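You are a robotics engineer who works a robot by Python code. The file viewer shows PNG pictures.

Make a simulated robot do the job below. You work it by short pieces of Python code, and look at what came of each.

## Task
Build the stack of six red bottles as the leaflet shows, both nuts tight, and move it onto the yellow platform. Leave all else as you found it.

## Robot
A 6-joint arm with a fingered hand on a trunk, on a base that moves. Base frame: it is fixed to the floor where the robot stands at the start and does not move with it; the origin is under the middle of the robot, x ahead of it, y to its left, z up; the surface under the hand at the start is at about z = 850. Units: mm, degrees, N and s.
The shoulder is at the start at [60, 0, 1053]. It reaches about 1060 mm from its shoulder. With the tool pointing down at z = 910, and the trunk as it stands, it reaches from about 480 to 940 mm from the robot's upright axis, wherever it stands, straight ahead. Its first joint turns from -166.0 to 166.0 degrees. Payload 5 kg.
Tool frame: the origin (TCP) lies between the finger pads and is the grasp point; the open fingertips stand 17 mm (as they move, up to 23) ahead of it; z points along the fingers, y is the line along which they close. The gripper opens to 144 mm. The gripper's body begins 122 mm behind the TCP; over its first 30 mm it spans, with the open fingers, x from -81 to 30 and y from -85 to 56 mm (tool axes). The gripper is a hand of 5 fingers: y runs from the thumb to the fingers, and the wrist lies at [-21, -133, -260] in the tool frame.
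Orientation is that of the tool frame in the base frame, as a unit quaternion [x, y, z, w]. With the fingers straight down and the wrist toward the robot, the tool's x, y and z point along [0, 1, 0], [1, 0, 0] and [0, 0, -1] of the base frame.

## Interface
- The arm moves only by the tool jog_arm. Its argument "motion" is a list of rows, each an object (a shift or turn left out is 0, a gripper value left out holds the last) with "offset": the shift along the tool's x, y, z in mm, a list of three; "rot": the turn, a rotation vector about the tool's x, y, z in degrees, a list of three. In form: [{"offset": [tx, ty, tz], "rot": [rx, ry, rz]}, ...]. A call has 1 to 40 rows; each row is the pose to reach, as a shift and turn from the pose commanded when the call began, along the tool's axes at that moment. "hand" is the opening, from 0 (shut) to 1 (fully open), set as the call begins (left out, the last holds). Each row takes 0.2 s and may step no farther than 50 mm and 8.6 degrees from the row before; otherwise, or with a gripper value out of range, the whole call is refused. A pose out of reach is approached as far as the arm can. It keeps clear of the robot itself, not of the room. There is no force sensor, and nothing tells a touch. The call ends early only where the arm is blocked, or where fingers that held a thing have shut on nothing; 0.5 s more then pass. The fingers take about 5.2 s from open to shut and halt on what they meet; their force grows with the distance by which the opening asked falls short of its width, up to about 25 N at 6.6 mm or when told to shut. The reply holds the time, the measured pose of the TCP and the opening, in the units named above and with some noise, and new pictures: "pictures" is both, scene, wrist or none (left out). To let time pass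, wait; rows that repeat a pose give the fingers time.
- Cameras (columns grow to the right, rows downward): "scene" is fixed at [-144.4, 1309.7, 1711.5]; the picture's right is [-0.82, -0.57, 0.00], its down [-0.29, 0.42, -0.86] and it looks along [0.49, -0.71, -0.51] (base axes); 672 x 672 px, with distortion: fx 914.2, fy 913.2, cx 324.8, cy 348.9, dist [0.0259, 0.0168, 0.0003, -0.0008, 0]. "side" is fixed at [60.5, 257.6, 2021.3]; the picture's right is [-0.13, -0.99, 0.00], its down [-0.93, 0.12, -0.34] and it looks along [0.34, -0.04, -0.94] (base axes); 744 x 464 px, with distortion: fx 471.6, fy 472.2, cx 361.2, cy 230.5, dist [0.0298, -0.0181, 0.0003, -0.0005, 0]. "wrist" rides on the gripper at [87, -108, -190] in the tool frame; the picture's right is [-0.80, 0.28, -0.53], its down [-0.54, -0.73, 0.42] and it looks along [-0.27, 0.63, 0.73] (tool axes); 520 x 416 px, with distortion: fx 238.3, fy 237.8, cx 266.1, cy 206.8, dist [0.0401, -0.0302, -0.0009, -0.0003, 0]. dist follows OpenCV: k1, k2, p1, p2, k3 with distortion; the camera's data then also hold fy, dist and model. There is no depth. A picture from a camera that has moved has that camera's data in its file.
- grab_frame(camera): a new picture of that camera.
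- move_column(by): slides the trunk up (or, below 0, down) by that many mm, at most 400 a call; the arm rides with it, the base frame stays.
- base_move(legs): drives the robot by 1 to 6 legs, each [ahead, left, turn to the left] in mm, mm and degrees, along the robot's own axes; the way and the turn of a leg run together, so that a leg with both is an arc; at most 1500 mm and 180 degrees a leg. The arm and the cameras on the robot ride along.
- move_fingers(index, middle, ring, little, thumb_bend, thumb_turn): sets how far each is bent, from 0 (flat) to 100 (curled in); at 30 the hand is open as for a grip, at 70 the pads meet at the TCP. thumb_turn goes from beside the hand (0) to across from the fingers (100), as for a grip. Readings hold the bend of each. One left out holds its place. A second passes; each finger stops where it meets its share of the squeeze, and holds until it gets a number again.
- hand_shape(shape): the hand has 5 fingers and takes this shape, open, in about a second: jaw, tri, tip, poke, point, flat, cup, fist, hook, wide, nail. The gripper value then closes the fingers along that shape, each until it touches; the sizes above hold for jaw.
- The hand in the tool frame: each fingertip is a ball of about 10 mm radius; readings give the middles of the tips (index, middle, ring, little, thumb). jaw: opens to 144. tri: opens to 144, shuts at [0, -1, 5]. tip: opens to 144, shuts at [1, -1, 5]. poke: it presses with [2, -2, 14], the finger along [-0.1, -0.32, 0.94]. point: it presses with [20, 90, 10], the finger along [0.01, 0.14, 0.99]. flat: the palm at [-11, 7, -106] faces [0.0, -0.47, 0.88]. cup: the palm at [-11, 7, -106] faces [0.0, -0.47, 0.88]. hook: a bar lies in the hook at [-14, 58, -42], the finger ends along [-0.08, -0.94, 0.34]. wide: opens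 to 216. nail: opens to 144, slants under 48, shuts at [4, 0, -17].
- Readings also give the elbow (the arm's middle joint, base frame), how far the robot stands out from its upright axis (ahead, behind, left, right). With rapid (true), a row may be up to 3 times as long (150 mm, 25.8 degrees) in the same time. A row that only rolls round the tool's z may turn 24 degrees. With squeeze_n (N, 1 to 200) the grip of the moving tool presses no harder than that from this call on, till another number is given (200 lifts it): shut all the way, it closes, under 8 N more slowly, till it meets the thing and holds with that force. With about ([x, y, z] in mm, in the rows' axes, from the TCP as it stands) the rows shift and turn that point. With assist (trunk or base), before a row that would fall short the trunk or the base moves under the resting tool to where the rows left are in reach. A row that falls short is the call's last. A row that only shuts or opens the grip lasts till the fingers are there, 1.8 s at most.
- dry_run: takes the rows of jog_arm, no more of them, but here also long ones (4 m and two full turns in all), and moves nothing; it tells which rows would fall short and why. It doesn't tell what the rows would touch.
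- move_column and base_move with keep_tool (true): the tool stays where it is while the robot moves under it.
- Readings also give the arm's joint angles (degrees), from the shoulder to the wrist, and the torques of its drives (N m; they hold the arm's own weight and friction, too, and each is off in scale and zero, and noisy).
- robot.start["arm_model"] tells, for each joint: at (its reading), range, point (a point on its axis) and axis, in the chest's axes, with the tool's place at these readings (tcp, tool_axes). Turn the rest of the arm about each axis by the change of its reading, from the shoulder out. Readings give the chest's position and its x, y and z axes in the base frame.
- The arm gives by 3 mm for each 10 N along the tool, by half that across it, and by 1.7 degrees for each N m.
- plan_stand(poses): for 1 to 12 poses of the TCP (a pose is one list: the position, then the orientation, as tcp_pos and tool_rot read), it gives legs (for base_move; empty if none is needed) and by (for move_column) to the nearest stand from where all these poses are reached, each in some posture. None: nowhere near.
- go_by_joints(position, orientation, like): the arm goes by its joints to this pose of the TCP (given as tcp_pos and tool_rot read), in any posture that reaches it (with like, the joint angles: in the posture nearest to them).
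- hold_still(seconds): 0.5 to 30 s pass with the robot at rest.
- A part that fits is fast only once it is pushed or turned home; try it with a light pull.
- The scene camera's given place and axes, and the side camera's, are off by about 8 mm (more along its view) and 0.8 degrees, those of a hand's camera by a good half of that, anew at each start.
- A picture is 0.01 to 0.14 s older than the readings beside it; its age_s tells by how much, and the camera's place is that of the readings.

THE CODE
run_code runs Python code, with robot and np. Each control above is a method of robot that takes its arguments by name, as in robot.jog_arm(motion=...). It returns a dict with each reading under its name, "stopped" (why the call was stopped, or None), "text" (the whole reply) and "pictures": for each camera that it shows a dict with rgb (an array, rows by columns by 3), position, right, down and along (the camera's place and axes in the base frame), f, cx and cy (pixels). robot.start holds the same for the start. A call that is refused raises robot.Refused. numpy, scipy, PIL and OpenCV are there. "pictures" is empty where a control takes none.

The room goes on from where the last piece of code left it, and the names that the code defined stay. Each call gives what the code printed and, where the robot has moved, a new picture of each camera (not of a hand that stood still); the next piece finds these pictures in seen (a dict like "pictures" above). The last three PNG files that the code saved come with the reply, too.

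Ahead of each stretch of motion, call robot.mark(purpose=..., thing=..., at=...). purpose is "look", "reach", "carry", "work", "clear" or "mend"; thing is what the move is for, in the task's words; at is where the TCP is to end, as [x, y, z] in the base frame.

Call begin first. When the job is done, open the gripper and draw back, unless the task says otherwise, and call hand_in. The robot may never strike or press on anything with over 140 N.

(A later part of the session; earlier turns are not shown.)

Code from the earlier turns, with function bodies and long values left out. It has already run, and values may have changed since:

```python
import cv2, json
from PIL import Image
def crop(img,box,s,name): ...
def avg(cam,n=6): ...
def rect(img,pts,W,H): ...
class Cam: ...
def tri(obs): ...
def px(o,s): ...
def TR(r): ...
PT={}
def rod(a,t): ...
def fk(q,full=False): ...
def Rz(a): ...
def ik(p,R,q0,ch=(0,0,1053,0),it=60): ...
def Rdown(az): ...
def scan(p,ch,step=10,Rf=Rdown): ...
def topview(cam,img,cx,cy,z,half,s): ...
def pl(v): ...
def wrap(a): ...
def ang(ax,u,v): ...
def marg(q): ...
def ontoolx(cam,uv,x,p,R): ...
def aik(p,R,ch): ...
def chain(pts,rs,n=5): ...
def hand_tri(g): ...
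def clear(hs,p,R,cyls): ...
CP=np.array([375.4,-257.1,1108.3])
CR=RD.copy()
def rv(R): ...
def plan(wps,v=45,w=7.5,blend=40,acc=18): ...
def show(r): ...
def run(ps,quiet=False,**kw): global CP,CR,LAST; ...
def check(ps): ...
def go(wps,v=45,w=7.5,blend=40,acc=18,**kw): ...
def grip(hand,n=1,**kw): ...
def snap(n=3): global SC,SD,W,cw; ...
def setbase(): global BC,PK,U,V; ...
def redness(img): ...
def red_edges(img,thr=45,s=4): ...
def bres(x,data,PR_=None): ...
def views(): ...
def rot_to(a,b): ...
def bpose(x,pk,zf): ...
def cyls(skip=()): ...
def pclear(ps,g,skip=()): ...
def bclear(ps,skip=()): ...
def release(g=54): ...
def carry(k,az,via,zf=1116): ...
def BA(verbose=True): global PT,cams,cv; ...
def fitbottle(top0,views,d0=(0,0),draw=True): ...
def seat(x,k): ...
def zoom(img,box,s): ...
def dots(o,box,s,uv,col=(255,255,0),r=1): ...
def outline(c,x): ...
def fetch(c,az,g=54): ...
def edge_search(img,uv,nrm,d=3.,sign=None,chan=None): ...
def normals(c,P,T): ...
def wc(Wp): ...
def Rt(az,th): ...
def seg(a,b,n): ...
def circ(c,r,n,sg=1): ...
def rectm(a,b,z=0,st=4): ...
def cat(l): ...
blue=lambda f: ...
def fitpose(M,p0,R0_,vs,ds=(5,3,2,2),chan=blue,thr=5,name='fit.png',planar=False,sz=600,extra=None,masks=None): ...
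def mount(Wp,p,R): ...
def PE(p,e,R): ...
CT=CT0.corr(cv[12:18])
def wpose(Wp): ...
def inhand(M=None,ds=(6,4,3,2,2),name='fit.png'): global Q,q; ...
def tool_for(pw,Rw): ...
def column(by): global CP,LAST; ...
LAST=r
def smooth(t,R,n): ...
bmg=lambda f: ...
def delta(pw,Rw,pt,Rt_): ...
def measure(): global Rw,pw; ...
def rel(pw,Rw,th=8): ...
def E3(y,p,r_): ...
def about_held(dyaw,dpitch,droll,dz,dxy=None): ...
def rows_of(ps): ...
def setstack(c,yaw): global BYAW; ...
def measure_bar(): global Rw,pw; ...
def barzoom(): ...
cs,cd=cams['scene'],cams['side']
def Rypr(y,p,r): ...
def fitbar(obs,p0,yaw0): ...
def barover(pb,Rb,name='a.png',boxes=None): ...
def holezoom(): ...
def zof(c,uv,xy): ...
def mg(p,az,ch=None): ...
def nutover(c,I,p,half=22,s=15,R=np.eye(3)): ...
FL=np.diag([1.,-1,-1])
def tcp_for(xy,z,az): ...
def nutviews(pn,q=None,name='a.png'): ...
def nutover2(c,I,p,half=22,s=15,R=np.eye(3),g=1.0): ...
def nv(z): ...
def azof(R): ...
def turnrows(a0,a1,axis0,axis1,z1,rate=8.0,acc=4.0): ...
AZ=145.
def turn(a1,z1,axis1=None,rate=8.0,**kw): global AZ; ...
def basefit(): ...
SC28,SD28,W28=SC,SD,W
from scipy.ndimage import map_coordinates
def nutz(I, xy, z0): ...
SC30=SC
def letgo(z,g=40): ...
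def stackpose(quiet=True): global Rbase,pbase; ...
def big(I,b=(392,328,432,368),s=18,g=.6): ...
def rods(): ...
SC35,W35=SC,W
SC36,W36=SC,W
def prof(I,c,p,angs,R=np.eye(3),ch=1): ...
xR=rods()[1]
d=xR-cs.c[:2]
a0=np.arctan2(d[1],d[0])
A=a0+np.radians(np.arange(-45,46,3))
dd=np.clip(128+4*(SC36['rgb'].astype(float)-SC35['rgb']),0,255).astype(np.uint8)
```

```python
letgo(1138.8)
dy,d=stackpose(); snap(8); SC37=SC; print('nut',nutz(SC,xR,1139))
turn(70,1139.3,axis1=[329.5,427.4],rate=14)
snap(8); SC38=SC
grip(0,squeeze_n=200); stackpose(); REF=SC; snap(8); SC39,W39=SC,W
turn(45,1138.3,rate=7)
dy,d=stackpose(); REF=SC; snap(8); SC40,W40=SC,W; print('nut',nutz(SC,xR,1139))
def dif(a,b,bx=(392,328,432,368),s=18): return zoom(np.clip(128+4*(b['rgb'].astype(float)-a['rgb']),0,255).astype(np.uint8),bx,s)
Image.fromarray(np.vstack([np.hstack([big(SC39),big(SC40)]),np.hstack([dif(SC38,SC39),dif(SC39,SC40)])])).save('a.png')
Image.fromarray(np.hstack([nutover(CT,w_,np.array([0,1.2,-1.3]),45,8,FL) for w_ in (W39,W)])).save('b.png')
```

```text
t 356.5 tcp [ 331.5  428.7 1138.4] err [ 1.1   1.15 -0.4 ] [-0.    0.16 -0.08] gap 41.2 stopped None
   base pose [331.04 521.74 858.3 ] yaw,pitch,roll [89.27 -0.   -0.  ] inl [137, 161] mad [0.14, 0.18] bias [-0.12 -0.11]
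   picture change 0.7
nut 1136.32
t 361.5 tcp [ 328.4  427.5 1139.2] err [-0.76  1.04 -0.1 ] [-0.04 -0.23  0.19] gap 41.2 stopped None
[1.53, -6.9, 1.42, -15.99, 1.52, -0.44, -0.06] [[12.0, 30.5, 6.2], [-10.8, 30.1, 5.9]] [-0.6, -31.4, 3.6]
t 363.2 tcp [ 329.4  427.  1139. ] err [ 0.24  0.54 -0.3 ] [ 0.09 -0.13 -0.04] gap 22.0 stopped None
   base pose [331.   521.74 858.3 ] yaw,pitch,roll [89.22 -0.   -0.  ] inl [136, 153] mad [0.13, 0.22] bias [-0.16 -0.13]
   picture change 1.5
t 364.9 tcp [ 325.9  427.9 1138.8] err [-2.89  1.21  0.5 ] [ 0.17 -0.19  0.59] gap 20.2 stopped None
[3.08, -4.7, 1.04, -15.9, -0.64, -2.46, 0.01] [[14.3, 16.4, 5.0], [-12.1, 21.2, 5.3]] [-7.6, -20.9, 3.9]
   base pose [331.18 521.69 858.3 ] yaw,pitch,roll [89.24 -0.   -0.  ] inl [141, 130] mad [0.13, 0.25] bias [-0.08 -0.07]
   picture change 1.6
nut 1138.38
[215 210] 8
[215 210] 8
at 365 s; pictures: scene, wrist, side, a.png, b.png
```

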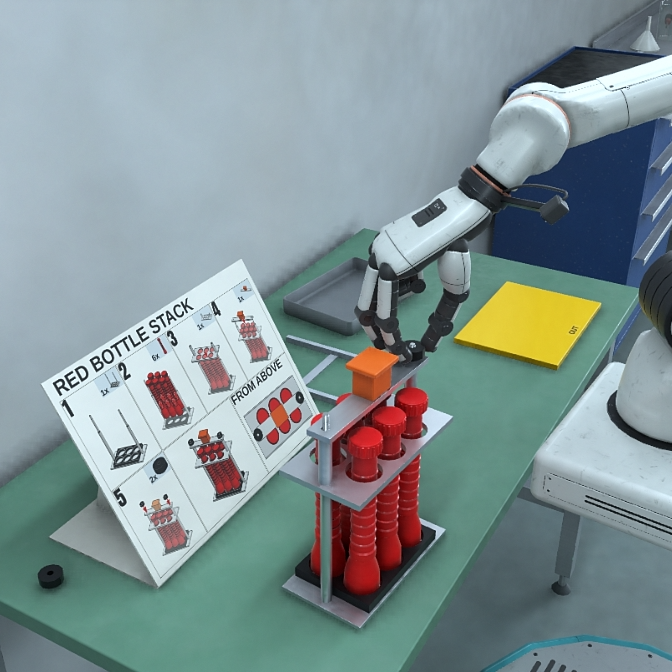

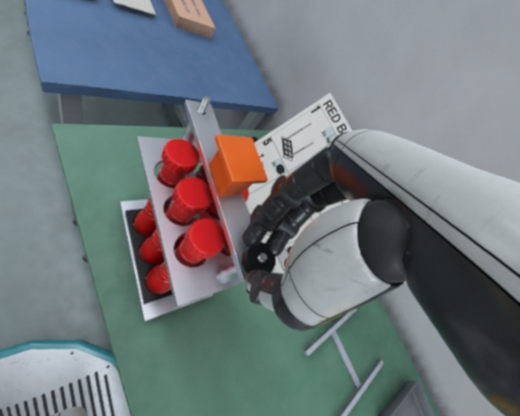

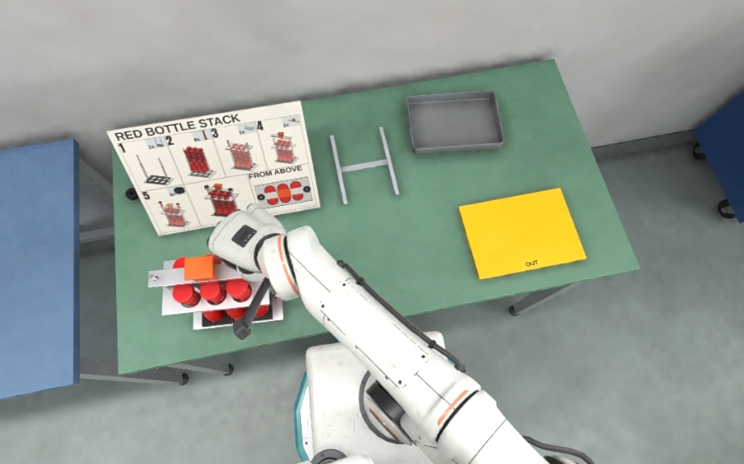

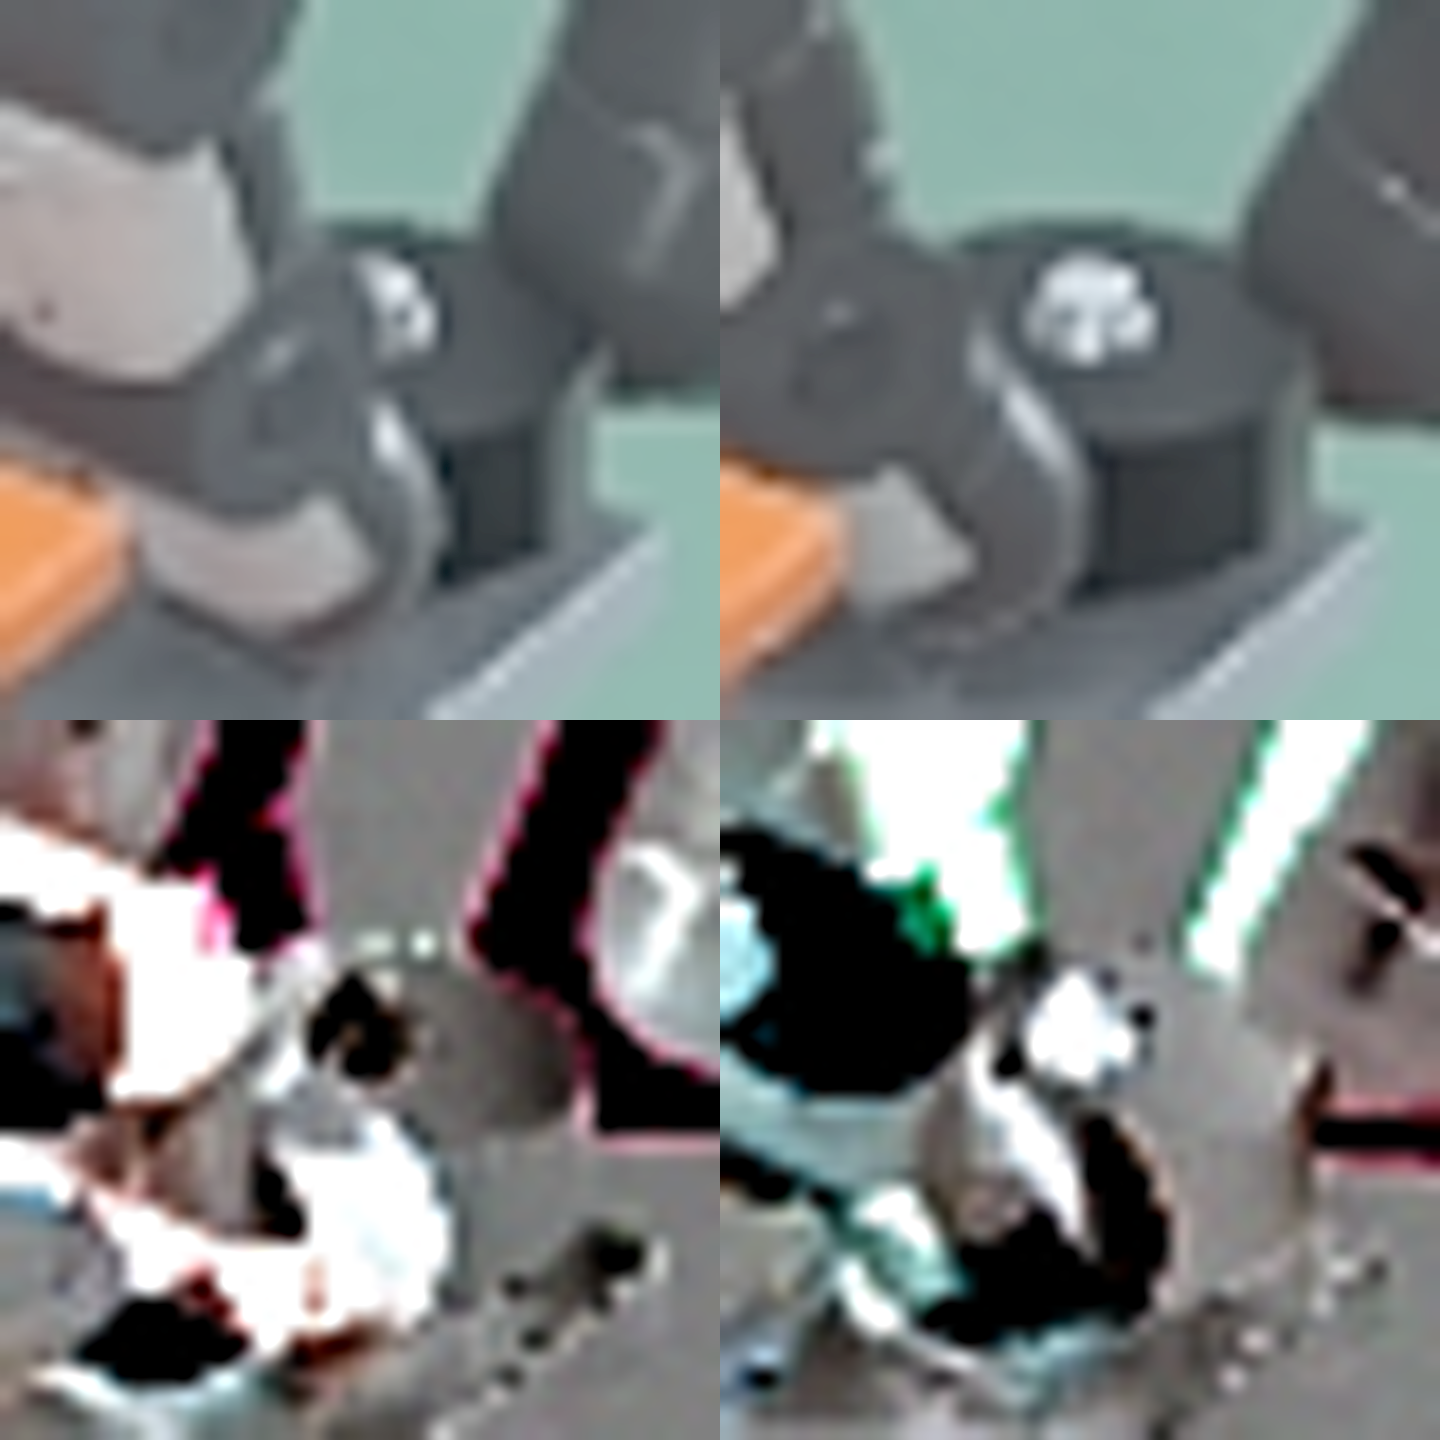

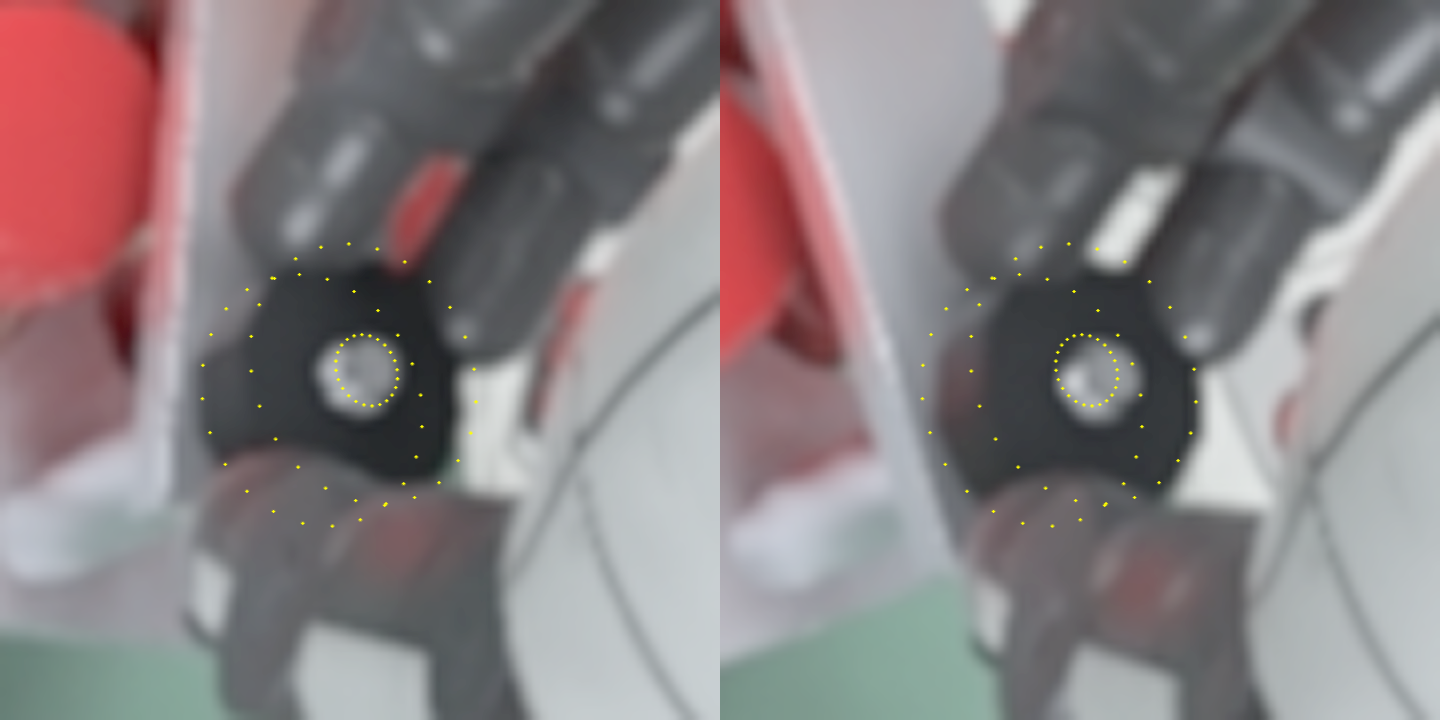

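```python
turn(36,1138.0,axis1=[328.2,428.0],rate=5)
dy,d=stackpose(); REF=SC; snap(8); SC41,W41=SC,W; print('nut',nutz(SC,xR,1139))
Image.fromarray(np.hstack([big(SC41),dif(SC40,SC41)])).save('a.png')
Image.fromarray(np.hstack([nutover(CT,w_,np.array([0,1.2,-1.3]),45,8,FL) for w_ in (W40,W)])).save('b.png')
```

```text
t 366.1 tcp [ 326.7  428.7 1140.1] err [-0.69  1.29  2.1 ] [-0.   -0.26  0.87] gap 19.8 stopped None
[2.86, -4.56, 1.01, -17.06, -0.9, -1.71, 0.19] [[13.4, 16.8, 5.4], [-11.7, 22.1, 5.5]] [-3.1, -20.1, 3.0]
   base pose [331.66 521.46 858.3 ] yaw,pitch,roll [88.83 -0.   -0.  ] inl [145, 118] mad [0.11, 0.26] bias [-0.1  -0.09]
   picture change 3.9
nut 1138.45
[215 210] 8
[215 210] 8
at 366 s; pictures: scene, wrist, side, a.png, b.png
```

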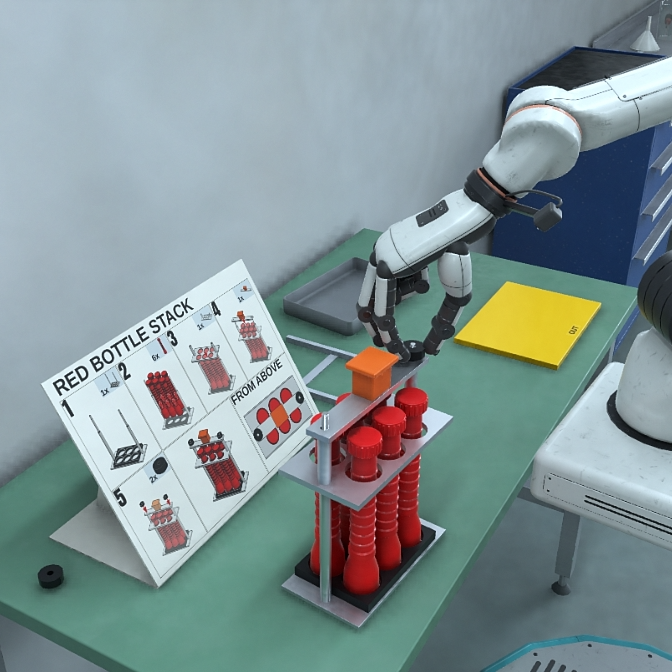

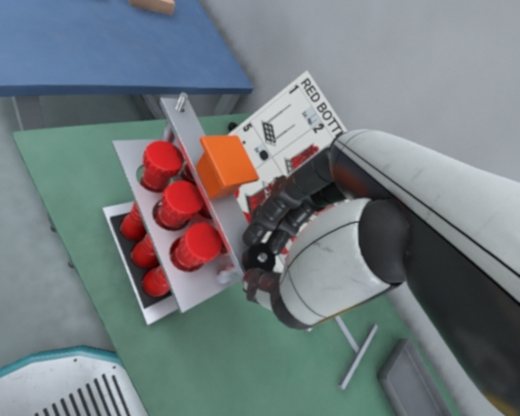

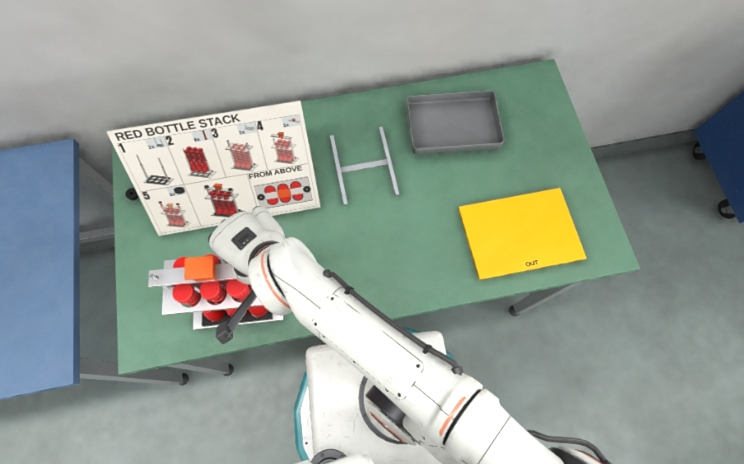

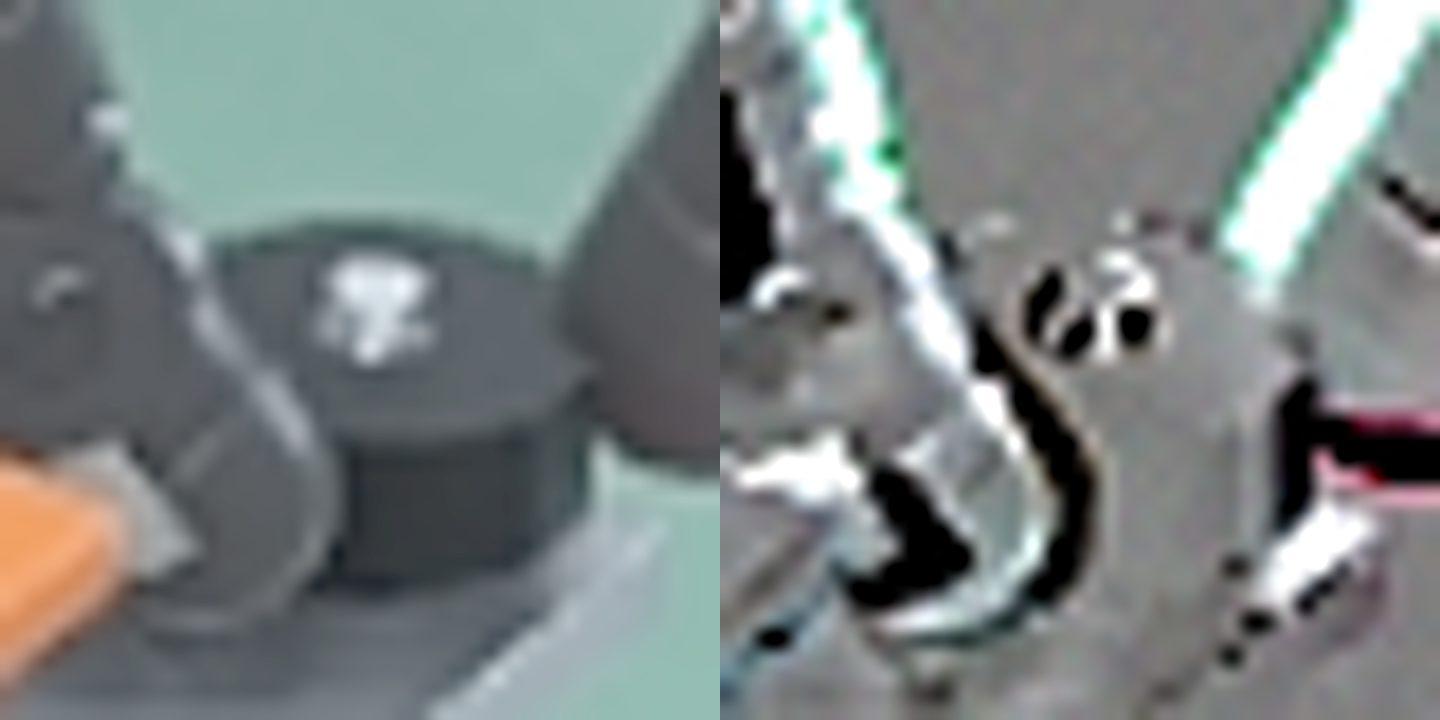

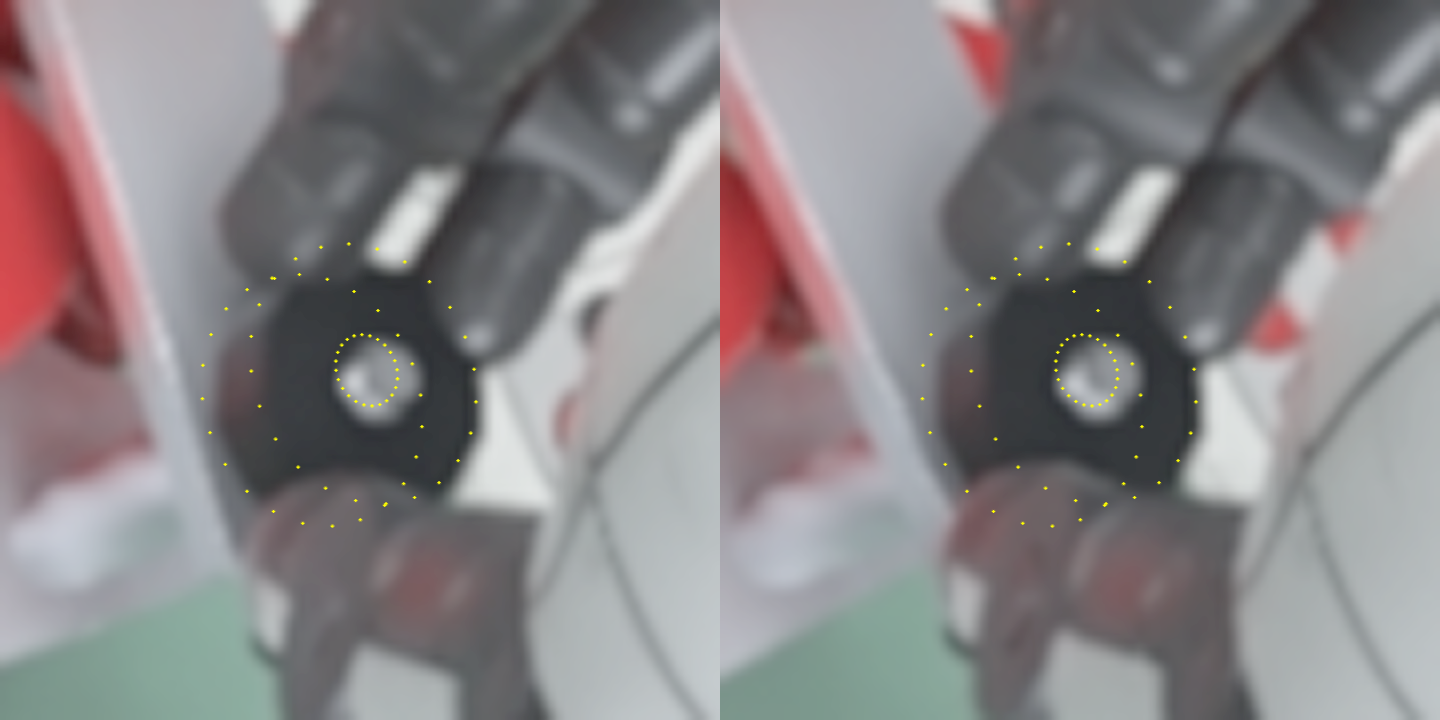

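```python
def hand_full(g):
    h=list(hand_tri(g))
    h+=chain([(-62,25,-110),(-64,-5,-128),(-62,-35,-148),(-45,-70,-185)],[14,17,20,20])
    h+=chain([(-37,38,-115),(-37,0,-145),(-35,-40,-175)],[13,18,22])+chain([(14,42,-115),(8,0,-145),(0,-40,-170)],[13,18,24])
    h+=chain([(-21,-60,-185),(-21,-90,-205),(-21,-105,-222),(-21,-133,-260),(-21,-150,-285)],[32,36,40,48,55])
    h+=chain([(-21,-100,-215),(80,-115,-200),(88,-108,-188)],[10,12,24])
    return np.array(h)
def handover(c,I,p,R,g,half=90,s=4):
    H=hand_full(g); P=H[:,:3]@R.T+p; u=c.proj(p+R@[-20,-40,-130]); b=np.array([int(u[0])-half,int(u[1])-half,int(u[0])+half,int(u[1])+half]); im=zoom(I['rgb'],b,s).copy()
    m=np.zeros(im.shape[:2],np.uint8)
    for q_,r_ in zip(P,H[:,3]):
        uv=c.proj(q_); rr=np.linalg.norm(c.proj(q_+c.R[0]*r_)-uv)
        cv2.circle(m,tuple(int(v) for v in (uv-b[:2]+.5)*s),int(rr*s),1,-1)
    cv2.drawContours(im,cv2.findContours(m,cv2.RETR_LIST,cv2.CHAIN_APPROX_NONE)[0],-1,(255,0,255),1); return im
o=[handover(cs,SC28,*tcp_for([329.6,428.9],1142.5,145),22,120,3),handover(cs,SC30,*tcp_for([329.6,428.9],1141,-165),22,120,3),handover(cs,SC41,*tcp_for([329.6,427.5],1139,36),20,120,3),handover(cd,SD28,*tcp_for([329.6,428.9],1142.5,145),22,90,4)]
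Image.fromarray(np.vstack([np.hstack(o[:2]),np.hstack(o[2:])])).save('a.png')
Image.fromarray(zoom(SC['rgb'],(10,360,210,620),5)).save('b.png')
```

```text
at 366 s; pictures: a.png, b.png
```

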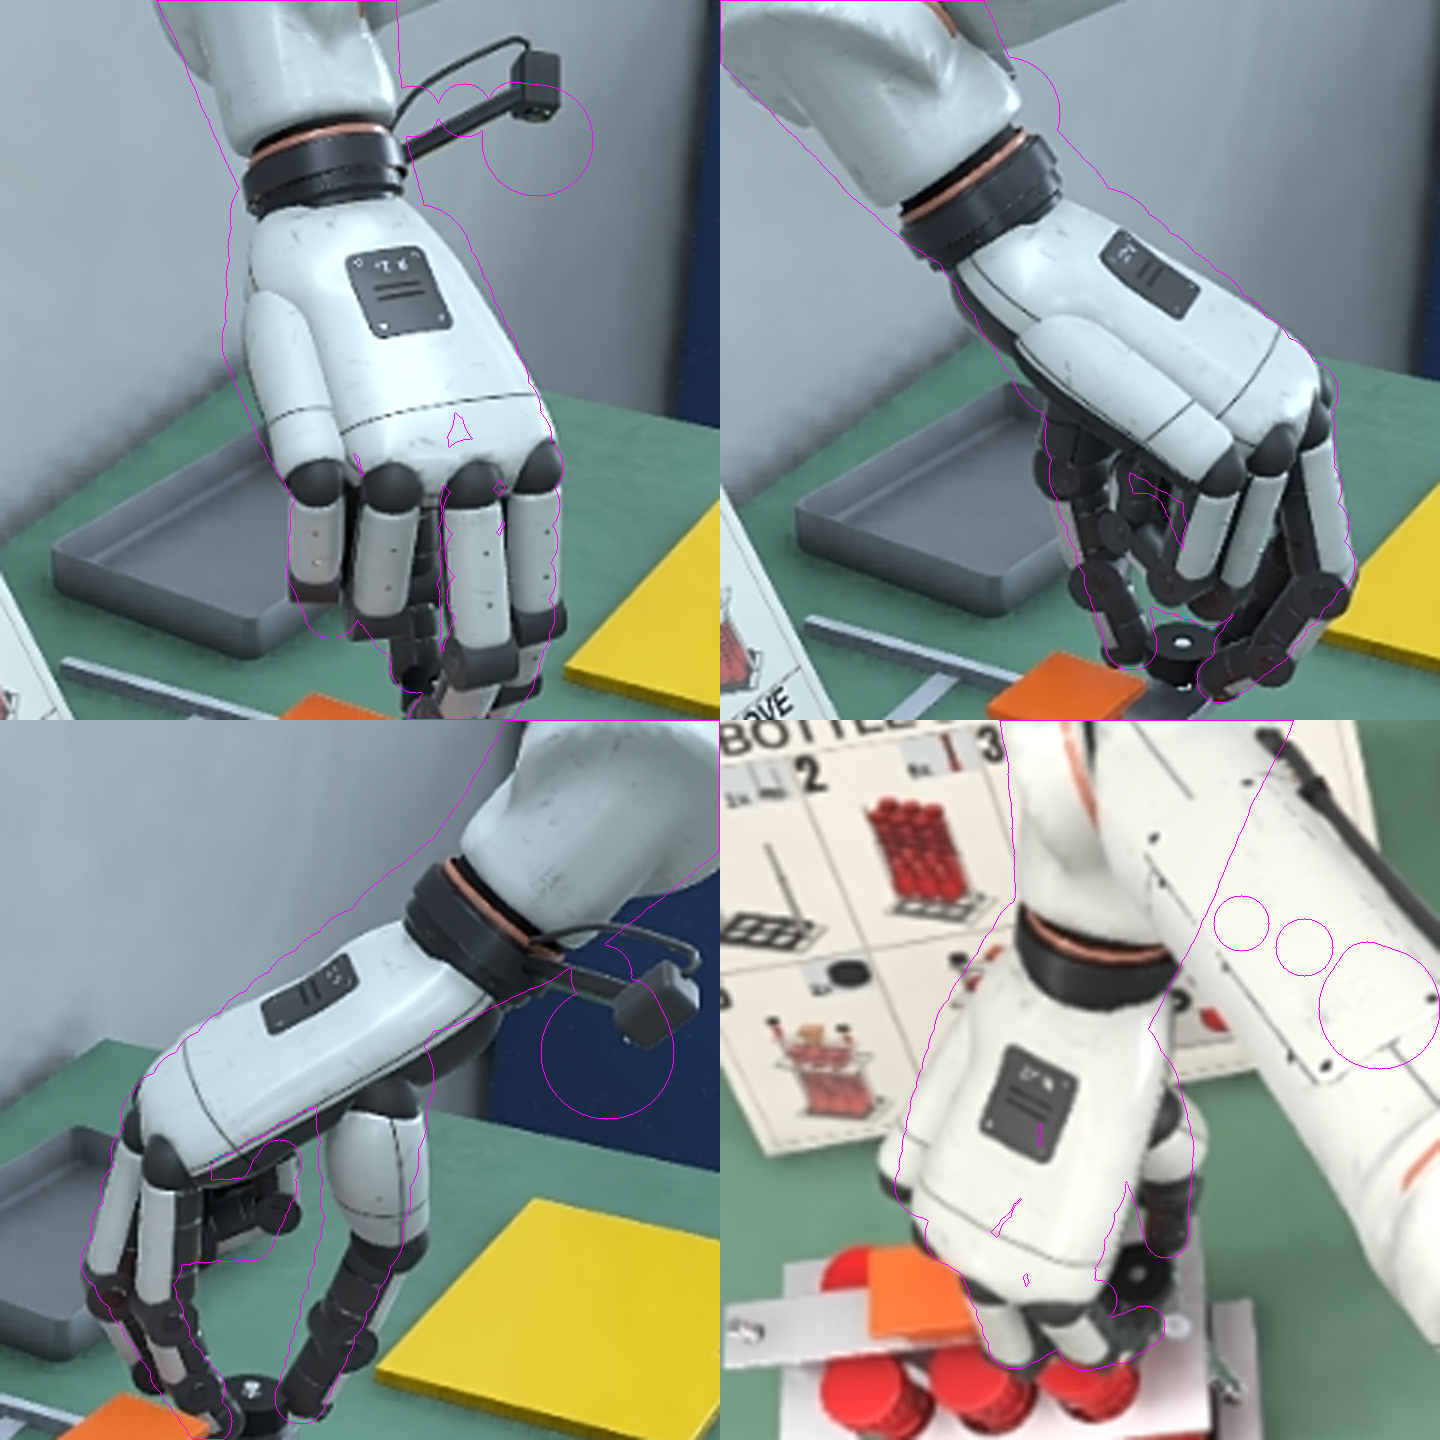

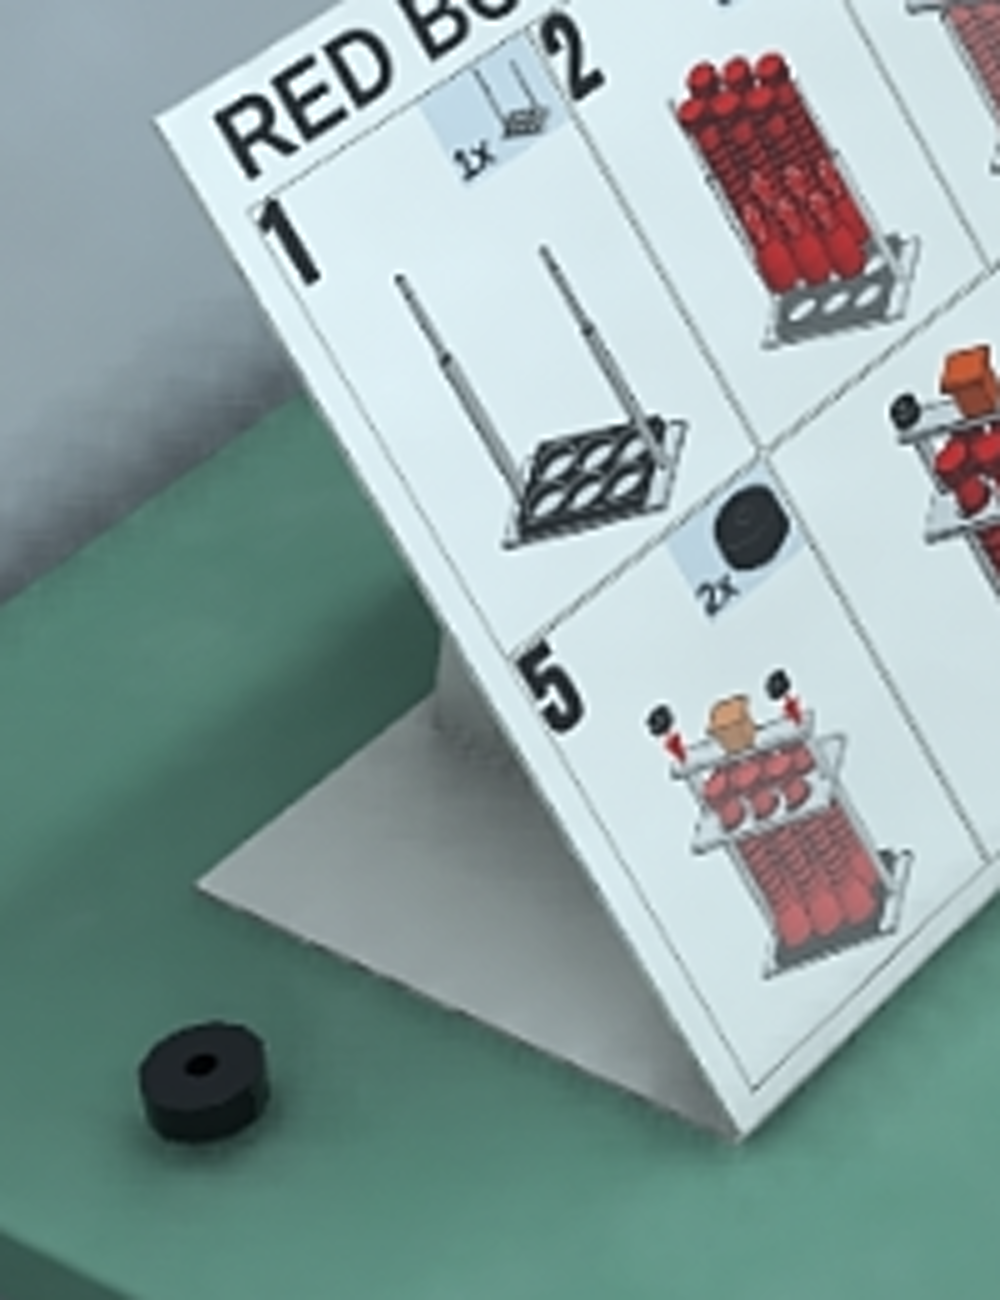

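```python
LO=PT['lf_BL']; LU=PT['lf_TL']-LO; LLu=np.linalg.norm(LU); LU=LU/LLu; LV=PT['lf_BR']-LO; LV=LV-LU*(LU@LV); LLv=np.linalg.norm(LV); LV=LV/LLv; LN_=np.cross(LU,LV)
HF=np.vstack([hand_full(44),[[-66,25,-108,15],[-64,25,-62,12]]])
def lclear(p,R,H=None):
    H=HF if H is None else H
    P=H[:,:3]@R.T+p-LO; u=P@LU; v=P@LV; n=P@LN_
    d=np.sqrt((u-np.clip(u,0,LLu))**2+(v-np.clip(v,0,LLv))**2+n**2)-H[:,3]; return d.min()
n2=PT['nut2'].copy(); n2[2]=868
def Rlean(az,lean): return rod([1.,0,0],-np.radians(lean))@Rdown(az)   # hand leans toward +y
for az in (60,30,15,0,-15,-30,-45,-60,-75,-90,-105,-120,-135,-150,180):
    row=[]
    for lean in (0,5,10,15,20):
        R=Rlean(az,lean); row.append(int(min(lclear(n2+[0,0,z],R) for z in(0,10,20))))
    m=[]
    for by in (171,270,360,450,550):
        v=[]
        for h in (1168,1050,950):
            q_=aik(n2,Rlean(az,5),[0,by,h,0]); v.append(int(marg(q_[0])) if len(q_) else None)
        m.append(v)
    print(az,row,m)
```

```text
60 [-30, -20, -10, 5, 20] [[39, 36, 18], [62, 64, 57], [64, 66, 72], [54, 56, 61], [47, 48, 54]]
30 [-18, -17, -3, 11, 24] [[44, 42, 30], [64, 69, 63], [58, 59, 65], [47, 48, 53], [38, 39, 45]]
15 [-18, -15, -1, 12, 26] [[38, 36, 19], [62, 67, 60], [59, 60, 66], [47, 48, 53], [37, 38, 43]]
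0 [-18, -8, 4, 16, 29] [[20, 10, None], [59, 61, 54], [63, 64, 69], [49, 50, 55], [38, 39, 44]]
-15 [-14, -3, 7, 18, 29] [[None, None, None], [53, 51, 43], [65, 70, 68], [54, 55, 60], [42, 42, 47]]
-30 [-9, 0, 9, 14, 22] [[None, None, None], [37, 35, 20], [60, 65, 59], [61, 62, 67], [47, 48, 52]]
-45 [-6, -2, 3, 12, 23] [[None, None, None], [None, None, None], [53, 53, 45], [65, 70, 68], [54, 54, 59]]
-60 [-7, 2, 12, 20, 25] [[None, None, None], [None, None, None], [36, 35, 21], [59, 63, 55], [62, 63, 68]]
-75 [6, 14, 23, 28, 34] [[None, None, None], [None, None, None], [None, None, None], [51, 49, 35], [63, 65, 53]]
-90 [10, 20, 27, 32, 35] [[None, None, None], [None, None, None], [None, None, None], [34, 29, -3], [58, 50, 37]]
-105 [11, 18, 22, 25, 27] [[None, None, None], [None, None, None], [None, None, None], [None, None, None], [49, 35, 17]]
-120 [13, 18, 20, 23, 28] [[None, None, None], [None, None, None], [None, None, None], [None, None, None], [34, 18, None]]
-135 [14, 22, 27, 32, 37] [[None, None, None], [None, None, None], [None, None, None], [None, None, None], [17, None, None]]
-150 [16, 26, 33, 37, 41] [[None, None, None], [None, None, None], [None, None, None], [None, None, None], [None, None, None]]
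180 [34, 44, 50, 54, 58] [[None, None, None], [None, None, None], [None, None, None], [None, None, None], [None, None, None]]
at 366 s; pictures: none, as the robot has not moved
```

```python
def mgR(p,R,ch):
    q_=aik(np.array(p,float),R,ch); return int(marg(q_[0])) if len(q_) else None
def azrange(xy,z,ch,m=4):
    ok=lambda a:(lambda v:v is not None and v>=m)(mgR(np.r_[xy,z],Rdown(a),ch))
    if not all(ok(a) for a in range(0,61,5)): return None
    hi=60
    while ok(hi+2) and hi<220: hi+=2
    lo=0
    while ok(lo-2) and lo>-240: lo-=2
    return hi,lo
xL=rods()[0]; print(xL)
print('legs',cd.atz(np.array([185.,380]),30),cd.atz(np.array([228.,368]),30),cd.atz(np.array([513.,310]),30),'blue table',cd.atz(np.array([78.,385]),850),cd.atz(np.array([75.,138]),850))
for bx in (0,-30,-60):
  for by in (360,400,440,480,520):
    for h in (1168,1130):
        ch=[bx,by,h,0]
        print(ch,'nut2',[mgR(n2+[0,20,40],Rlean(a,4),ch) for a in(-70,-75,-80,-90)],'rodL',azrange(xL,1141,ch),'plat',[mgR([419,y,1185],Rdown(4),ch) for y in(-210,-190)])
```

```text
[333.3 615.1]
legs [226.7 929.   30. ] [250.6 759.4  30. ] [ 336.3 -432.8   30. ] blue table [181.  893.8 850. ] [842.1 950.  850. ]
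[0, 360, 1168, 0] nut2 [None, None, None, None] rodL (154, -178) plat [58, 64]
[0, 360, 1130, 0] nut2 [None, None, None, None] rodL (152, -182) plat [52, 58]
[0, 400, 1168, 0] nut2 [34, 24, None, None] rodL None plat [44, 52]
[0, 400, 1130, 0] nut2 [33, 23, None, None] rodL (146, -186) plat [35, 44]
[0, 440, 1168, 0] nut2 [49, 44, 38, 19] rodL None plat [None, 33]
[0, 440, 1130, 0] nut2 [49, 43, 37, 18] rodL (140, -192) plat [None, 17]
[0, 480, 1168, 0] nut2 [60, 55, 51, 41] rodL None plat [None, None]
[0, 480, 1130, 0] nut2 [59, 55, 51, 39] rodL None plat [None, None]
[0, 520, 1168, 0] nut2 [65, 63, 61, 52] rodL None plat [None, None]
[0, 520, 1130, 0] nut2 [68, 63, 58, 48] rodL None plat [None, None]
[-30, 360, 1168, 0] nut2 [None, None, None, None] rodL (152, -182) plat [54, 61]
[-30, 360, 1130, 0] nut2 [None, None, None, None] rodL (150, -184) plat [48, 55]
[-30, 400, 1168, 0] nut2 [None, None, None, None] rodL (146, -186) plat [38, 47]
[-30, 400, 1130, 0] nut2 [None, None, None, None] rodL (144, -190) plat [27, 39]
[-30, 440, 1168, 0] nut2 [38, 30, 16, None] rodL None plat [None, 25]
[-30, 440, 1130, 0] nut2 [38, 29, 14, None] rodL (138, -196) plat [None, None]
[-30, 480, 1168, 0] nut2 [51, 46, 40, 23] rodL None plat [None, None]
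[-30, 480, 1130, 0] nut2 [51, 46, 40, 23] rodL (132, -202) plat [None, None]
[-30, 520, 1168, 0] nut2 [60, 56, 52, 42] rodL None plat [None, None]
[-30, 520, 1130, 0] nut2 [60, 56, 52, 41] rodL (124, -208) plat [None, None]
[-60, 360, 1168, 0] nut2 [None, None, None, None] rodL (150, -184) plat [50, 56]
[-60, 360, 1130, 0] nut2 [None, None, None, None] rodL (148, -188) plat [42, 50]
[-60, 400, 1168, 0] nut2 [None, None, None, None] rodL (144, -188) plat [31, 42]
[-60, 400, 1130, 0] nut2 [None, None, None, None] rodL (142, -192) plat [None, 32]
[-60, 440, 1168, 0] nut2 [15, None, None, None] rodL (138, -194) plat [None, None]
[-60, 440, 1130, 0] nut2 [14, None, None, None] rodL (138, -198) plat [None, None]
[-60, 480, 1168, 0] nut2 [40, 32, 21, None] rodL (132, -200) plat [None, None]
[-60, 480, 1130, 0] nut2 [39, 32, 20, None] rodL (130, -202) plat [None, None]
[-60, 520, 1168, 0] nut2 [51, 46, 40, 23] rodL None plat [None, None]
[-60, 520, 1130, 0] nut2 [51, 46, 40, 23] rodL (124, -210) plat [None, None]
at 366 s; pictures: none, as the robot has not moved
```

```python
for h in (1130,1115,1100,1085):
    ch=[0,451,h,0]; print(h,azrange(xL,1141,ch),azrange(xL,1141,ch,7),min(mgR(np.r_[xL,1138],Rdown(a),ch) for a in range(-30,60,3)),[mgR(n2+[0,20,40],Rlean(a,4),ch) for a in(-75,-80,-85,-90)])
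ch=[0,451,1108,0]
def Rn(az,lean=4): return Rdown(az)@rod([1.,0,0],-np.radians(lean))   # leans back toward the wrist
R=Rn(-82); print(R@[0,0,-100])
for x in (580,615,647):
    print('x',x)
    for z in (868,890,920,950,980,1010,1050,1100):
        print('  z',z,[(int(lclear(np.array([x,y,z]),R)),mgR([x,y,z],R,ch)) for y in (785,795,805,815,825)])
```

```text
1130 (138, -194) None 4 [47, 42, 35, 27]
1115 (138, -196) (134, -194) 6 [47, 41, 35, 27]
1100 (136, -198) (134, -194) 8 [46, 41, 34, 24]
1085 (136, -200) (134, -138) 11 [46, 40, 32, 21]
[-1.   6.9 99.8]
x 580
  z 868 [(-3, 57), (4, 56), (12, 54), (22, 52), (32, 50)]
  z 890 [(-9, 55), (0, 53), (10, 52), (20, 50), (30, 48)]
  z 920 [(0, 52), (7, 50), (15, 48), (23, 46), (32, 44)]
  z 950 [(7, 48), (15, 46), (23, 44), (31, 43), (39, 40)]
  z 980 [(10, 44), (19, 42), (29, 40), (39, 38), (47, 36)]
  z 1010 [(17, 39), (25, 38), (33, 36), (42, 33), (52, 31)]
  z 1050 [(32, 33), (38, 31), (44, 28), (52, 26), (60, 23)]
  z 1100 [(52, 23), (57, 20), (63, 17), (69, 13), (75, 9)]
x 615
  z 868 [(11, 54), (20, 52), (28, 50), (37, 48), (45, 45)]
  z 890 [(5, 52), (13, 50), (22, 48), (30, 46), (38, 43)]
  z 920 [(-3, 48), (5, 47), (13, 44), (22, 42), (31, 40)]
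  z 950 [(-11, 45), (-1, 43), (8, 41), (18, 38), (28, 36)]
  z 980 [(-2, 40), (5, 38), (13, 36), (21, 34), (30, 31)]
  z 1010 [(5, 36), (13, 34), (21, 31), (29, 28), (37, 25)]
  z 1050 [(9, 29), (18, 26), (28, 23), (38, 19), (47, 14)]
  z 1100 [(27, 17), (33, 12), (39, 7), (47, -3), (55, None)]
x 647
  z 868 [(18, 47), (27, 44), (37, 40), (46, 36), (56, 32)]
  z 890 [(14, 47), (24, 44), (34, 40), (44, 36), (53, 31)]
  z 920 [(11, 44), (19, 42), (28, 39), (36, 35), (44, 30)]
  z 950 [(2, 40), (11, 38), (19, 35), (27, 31), (36, 27)]
  z 980 [(-6, 36), (2, 33), (10, 30), (19, 26), (28, 20)]
  z 1010 [(-9, 31), (-3, 27), (6, 23), (16, 18), (26, None)]
  z 1050 [(0, 22), (7, 17), (15, 10), (23, None), (31, None)]
  z 1100 [(6, 0), (16, None), (25, None), (35, None), (45, None)]
at 366 s; pictures: none, as the robot has not moved
```

```python
robot.mark(purpose='clear',thing='first nut',at=[345,430,1225])
p_,R_=tcp_for([328.8,427.8],1139.5,37); AZ=37
run([(p_,R_)],hand=52/144,quiet=True)
if LAST['finger_gap']<40: grip(52/144)
go([(CP+[0,0,35],CR,15),([375,440,1225],Rdown(15))],acc=14)
dy,d=stackpose(); snap(8); SC42=SC; print('nut',nutz(SC,rods()[1],1139),rods())
Image.fromarray(big(SC)).save('a.png')
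print(LAST['text'])
```

```text
t 367.7 tcp [ 328.4  428.3 1139.6] err [0.4 1.1 0.1] [-0.15 -0.31 -0.13] gap 52.1 stopped None
t 369.6 tcp [ 375.8  439.9 1226.2] err [ 0.8 -0.1  1.2] [-0.11  0.23 -0.05] gap 52.0 stopped None
   base pose [331.82 521.35 858.3 ] yaw,pitch,roll [88.82 -0.   -0.  ] inl [144, 94] mad [0.11, 0.12] bias [-0.02  0.05]
   picture change 1.6
nut 1138.43 (array([333.4, 615. ]), array([329.6, 427.1]))
time_s: 369.6
tcp_pos: [375.8, 439.9, 1226.2]
tool_rot: [0.609, 0.793, -0.002, -0.001]
finger_gap: 52.0
shape: tri
bend: [56.0, 56.0, 95.0, 96.0, 56.0, 100.0]
fingertips: [[11.6, 35.6, 4.7], [-12.5, 36.1, 5.7], [-35.4, -9.6, -78.9], [-52.0, -12.5, -88.2], [-0.1, -37.5, 4.0]]
joint angles: [-48.0, -26.8, 0.0, 124.1, -40.9, 62.2, 25.8]
joint torques: [0.35, -8.54, 0.92, -16.94, -1.25, -2.0, -0.11]
elbow: [-22.6, 76.5, 1498.6]
joints allow a turn about the tool's z of: [130.0, -130.0]
trunk travel left (down, up): [-577.0, 13.0]
robot x, y, heading: [-1.3, 168.1, -0.2]
stands out: [466.0, 319.0, 340.0, 319.0]
chest position: [-1.0, 171.6, 1167.3]
chest axes: [[1.0, 0.0, 0.0], [0.0, 1.0, -0.0008], [0.0, 0.0008, 1.0]]
at 370 s; pictures: scene, wrist, side, a.png
```

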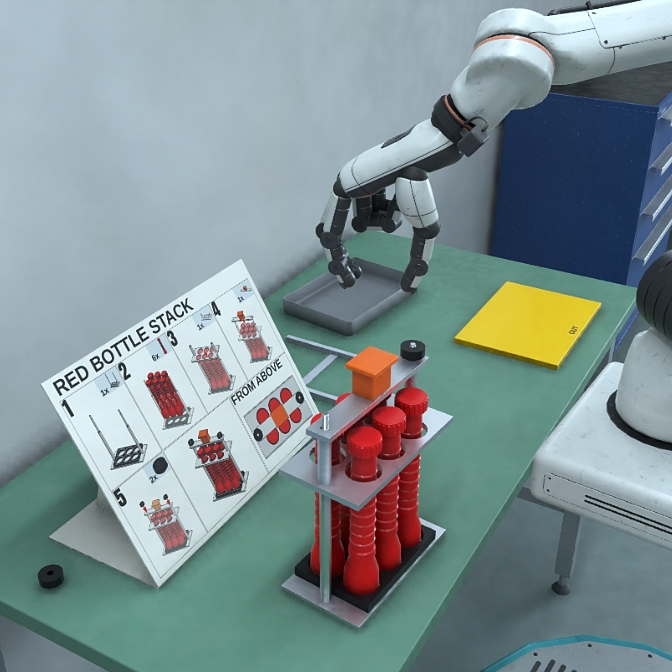

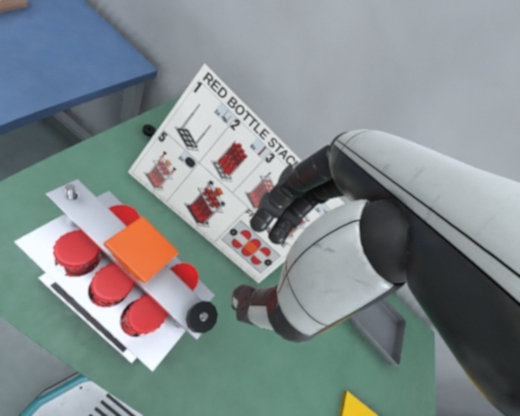

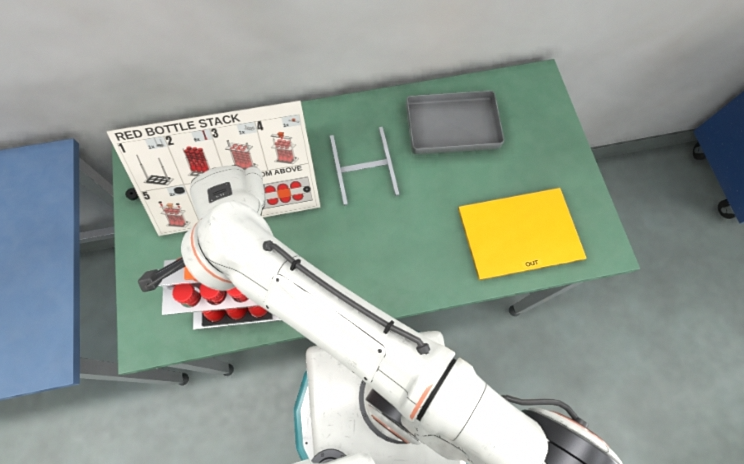

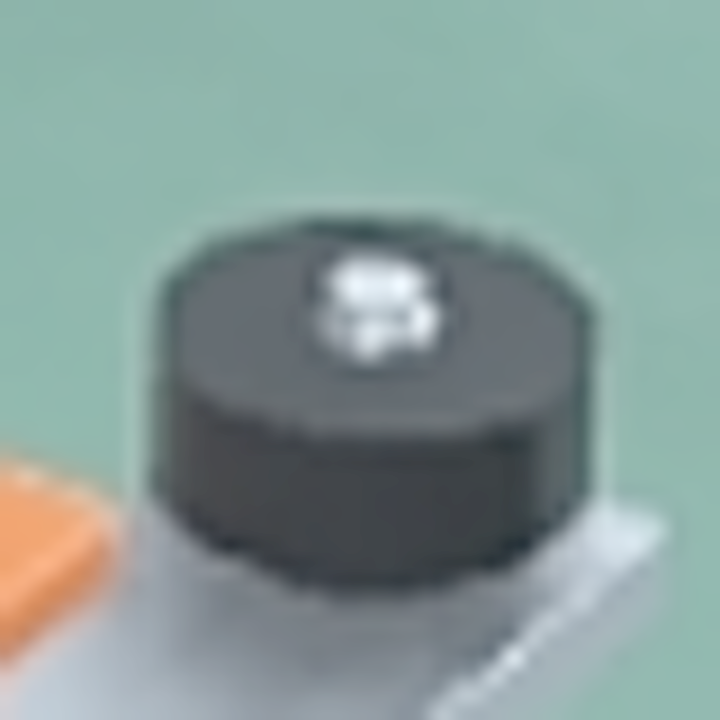

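```python
robot.mark(purpose='reach',thing='second nut',at=[647,785,868])
r0=LAST
r=robot.base_move(legs=[[0,280,0]]); LAST=r
print(r['text'])
print(TR(r)[0]-CP, rv(TR(r)[1]@CR.T))
print(robot.dry_run(motion=[{'offset':[0,0,0]}])['text'])
```

```text
time_s: 371.6
tcp_pos: [371.9, 723.6, 1226.8]
tool_rot: [0.608, 0.794, -0.003, 0.0]
finger_gap: 52.0
shape: tri
bend: [56.0, 56.0, 95.0, 96.0, 56.0, 100.0]
fingertips: [[11.6, 35.6, 4.7], [-12.5, 36.1, 5.7], [-35.4, -9.6, -78.9], [-52.0, -12.5, -88.2], [-0.1, -37.5, 4.0]]
joint angles: [-47.9, -26.9, 0.0, 124.2, -40.9, 62.2, 25.6]
joint torques: [-0.28, -6.88, 0.85, -17.16, -1.08, -2.2, 0.05]
elbow: [-24.4, 364.3, 1498.1]
trunk travel left (down, up): [-577.0, 13.0]
robot x, y, heading: [1.8, 451.4, 0.0]
stands out: [466.0, 319.0, 338.0, 319.0]
chest position: [0.8, 455.4, 1167.9]
chest axes: [[1.0, 0.0039, 0.0], [-0.0039, 1.0, -0.0002], [0.0, 0.0002, 1.0]]
[ -3.1 283.6   1.8] [-0.3  0.2  0.1]
every row is in reach
fingertips at the last pose, as now bent (base frame): [[405.0, 746.0, 1221.0], [412.0, 723.0, 1220.0], [373.0, 689.0, 1305.0], [376.0, 672.0, 1314.0], [337.0, 715.0, 1222.0]]
at 372 s; pictures: scene, wrist, side
```

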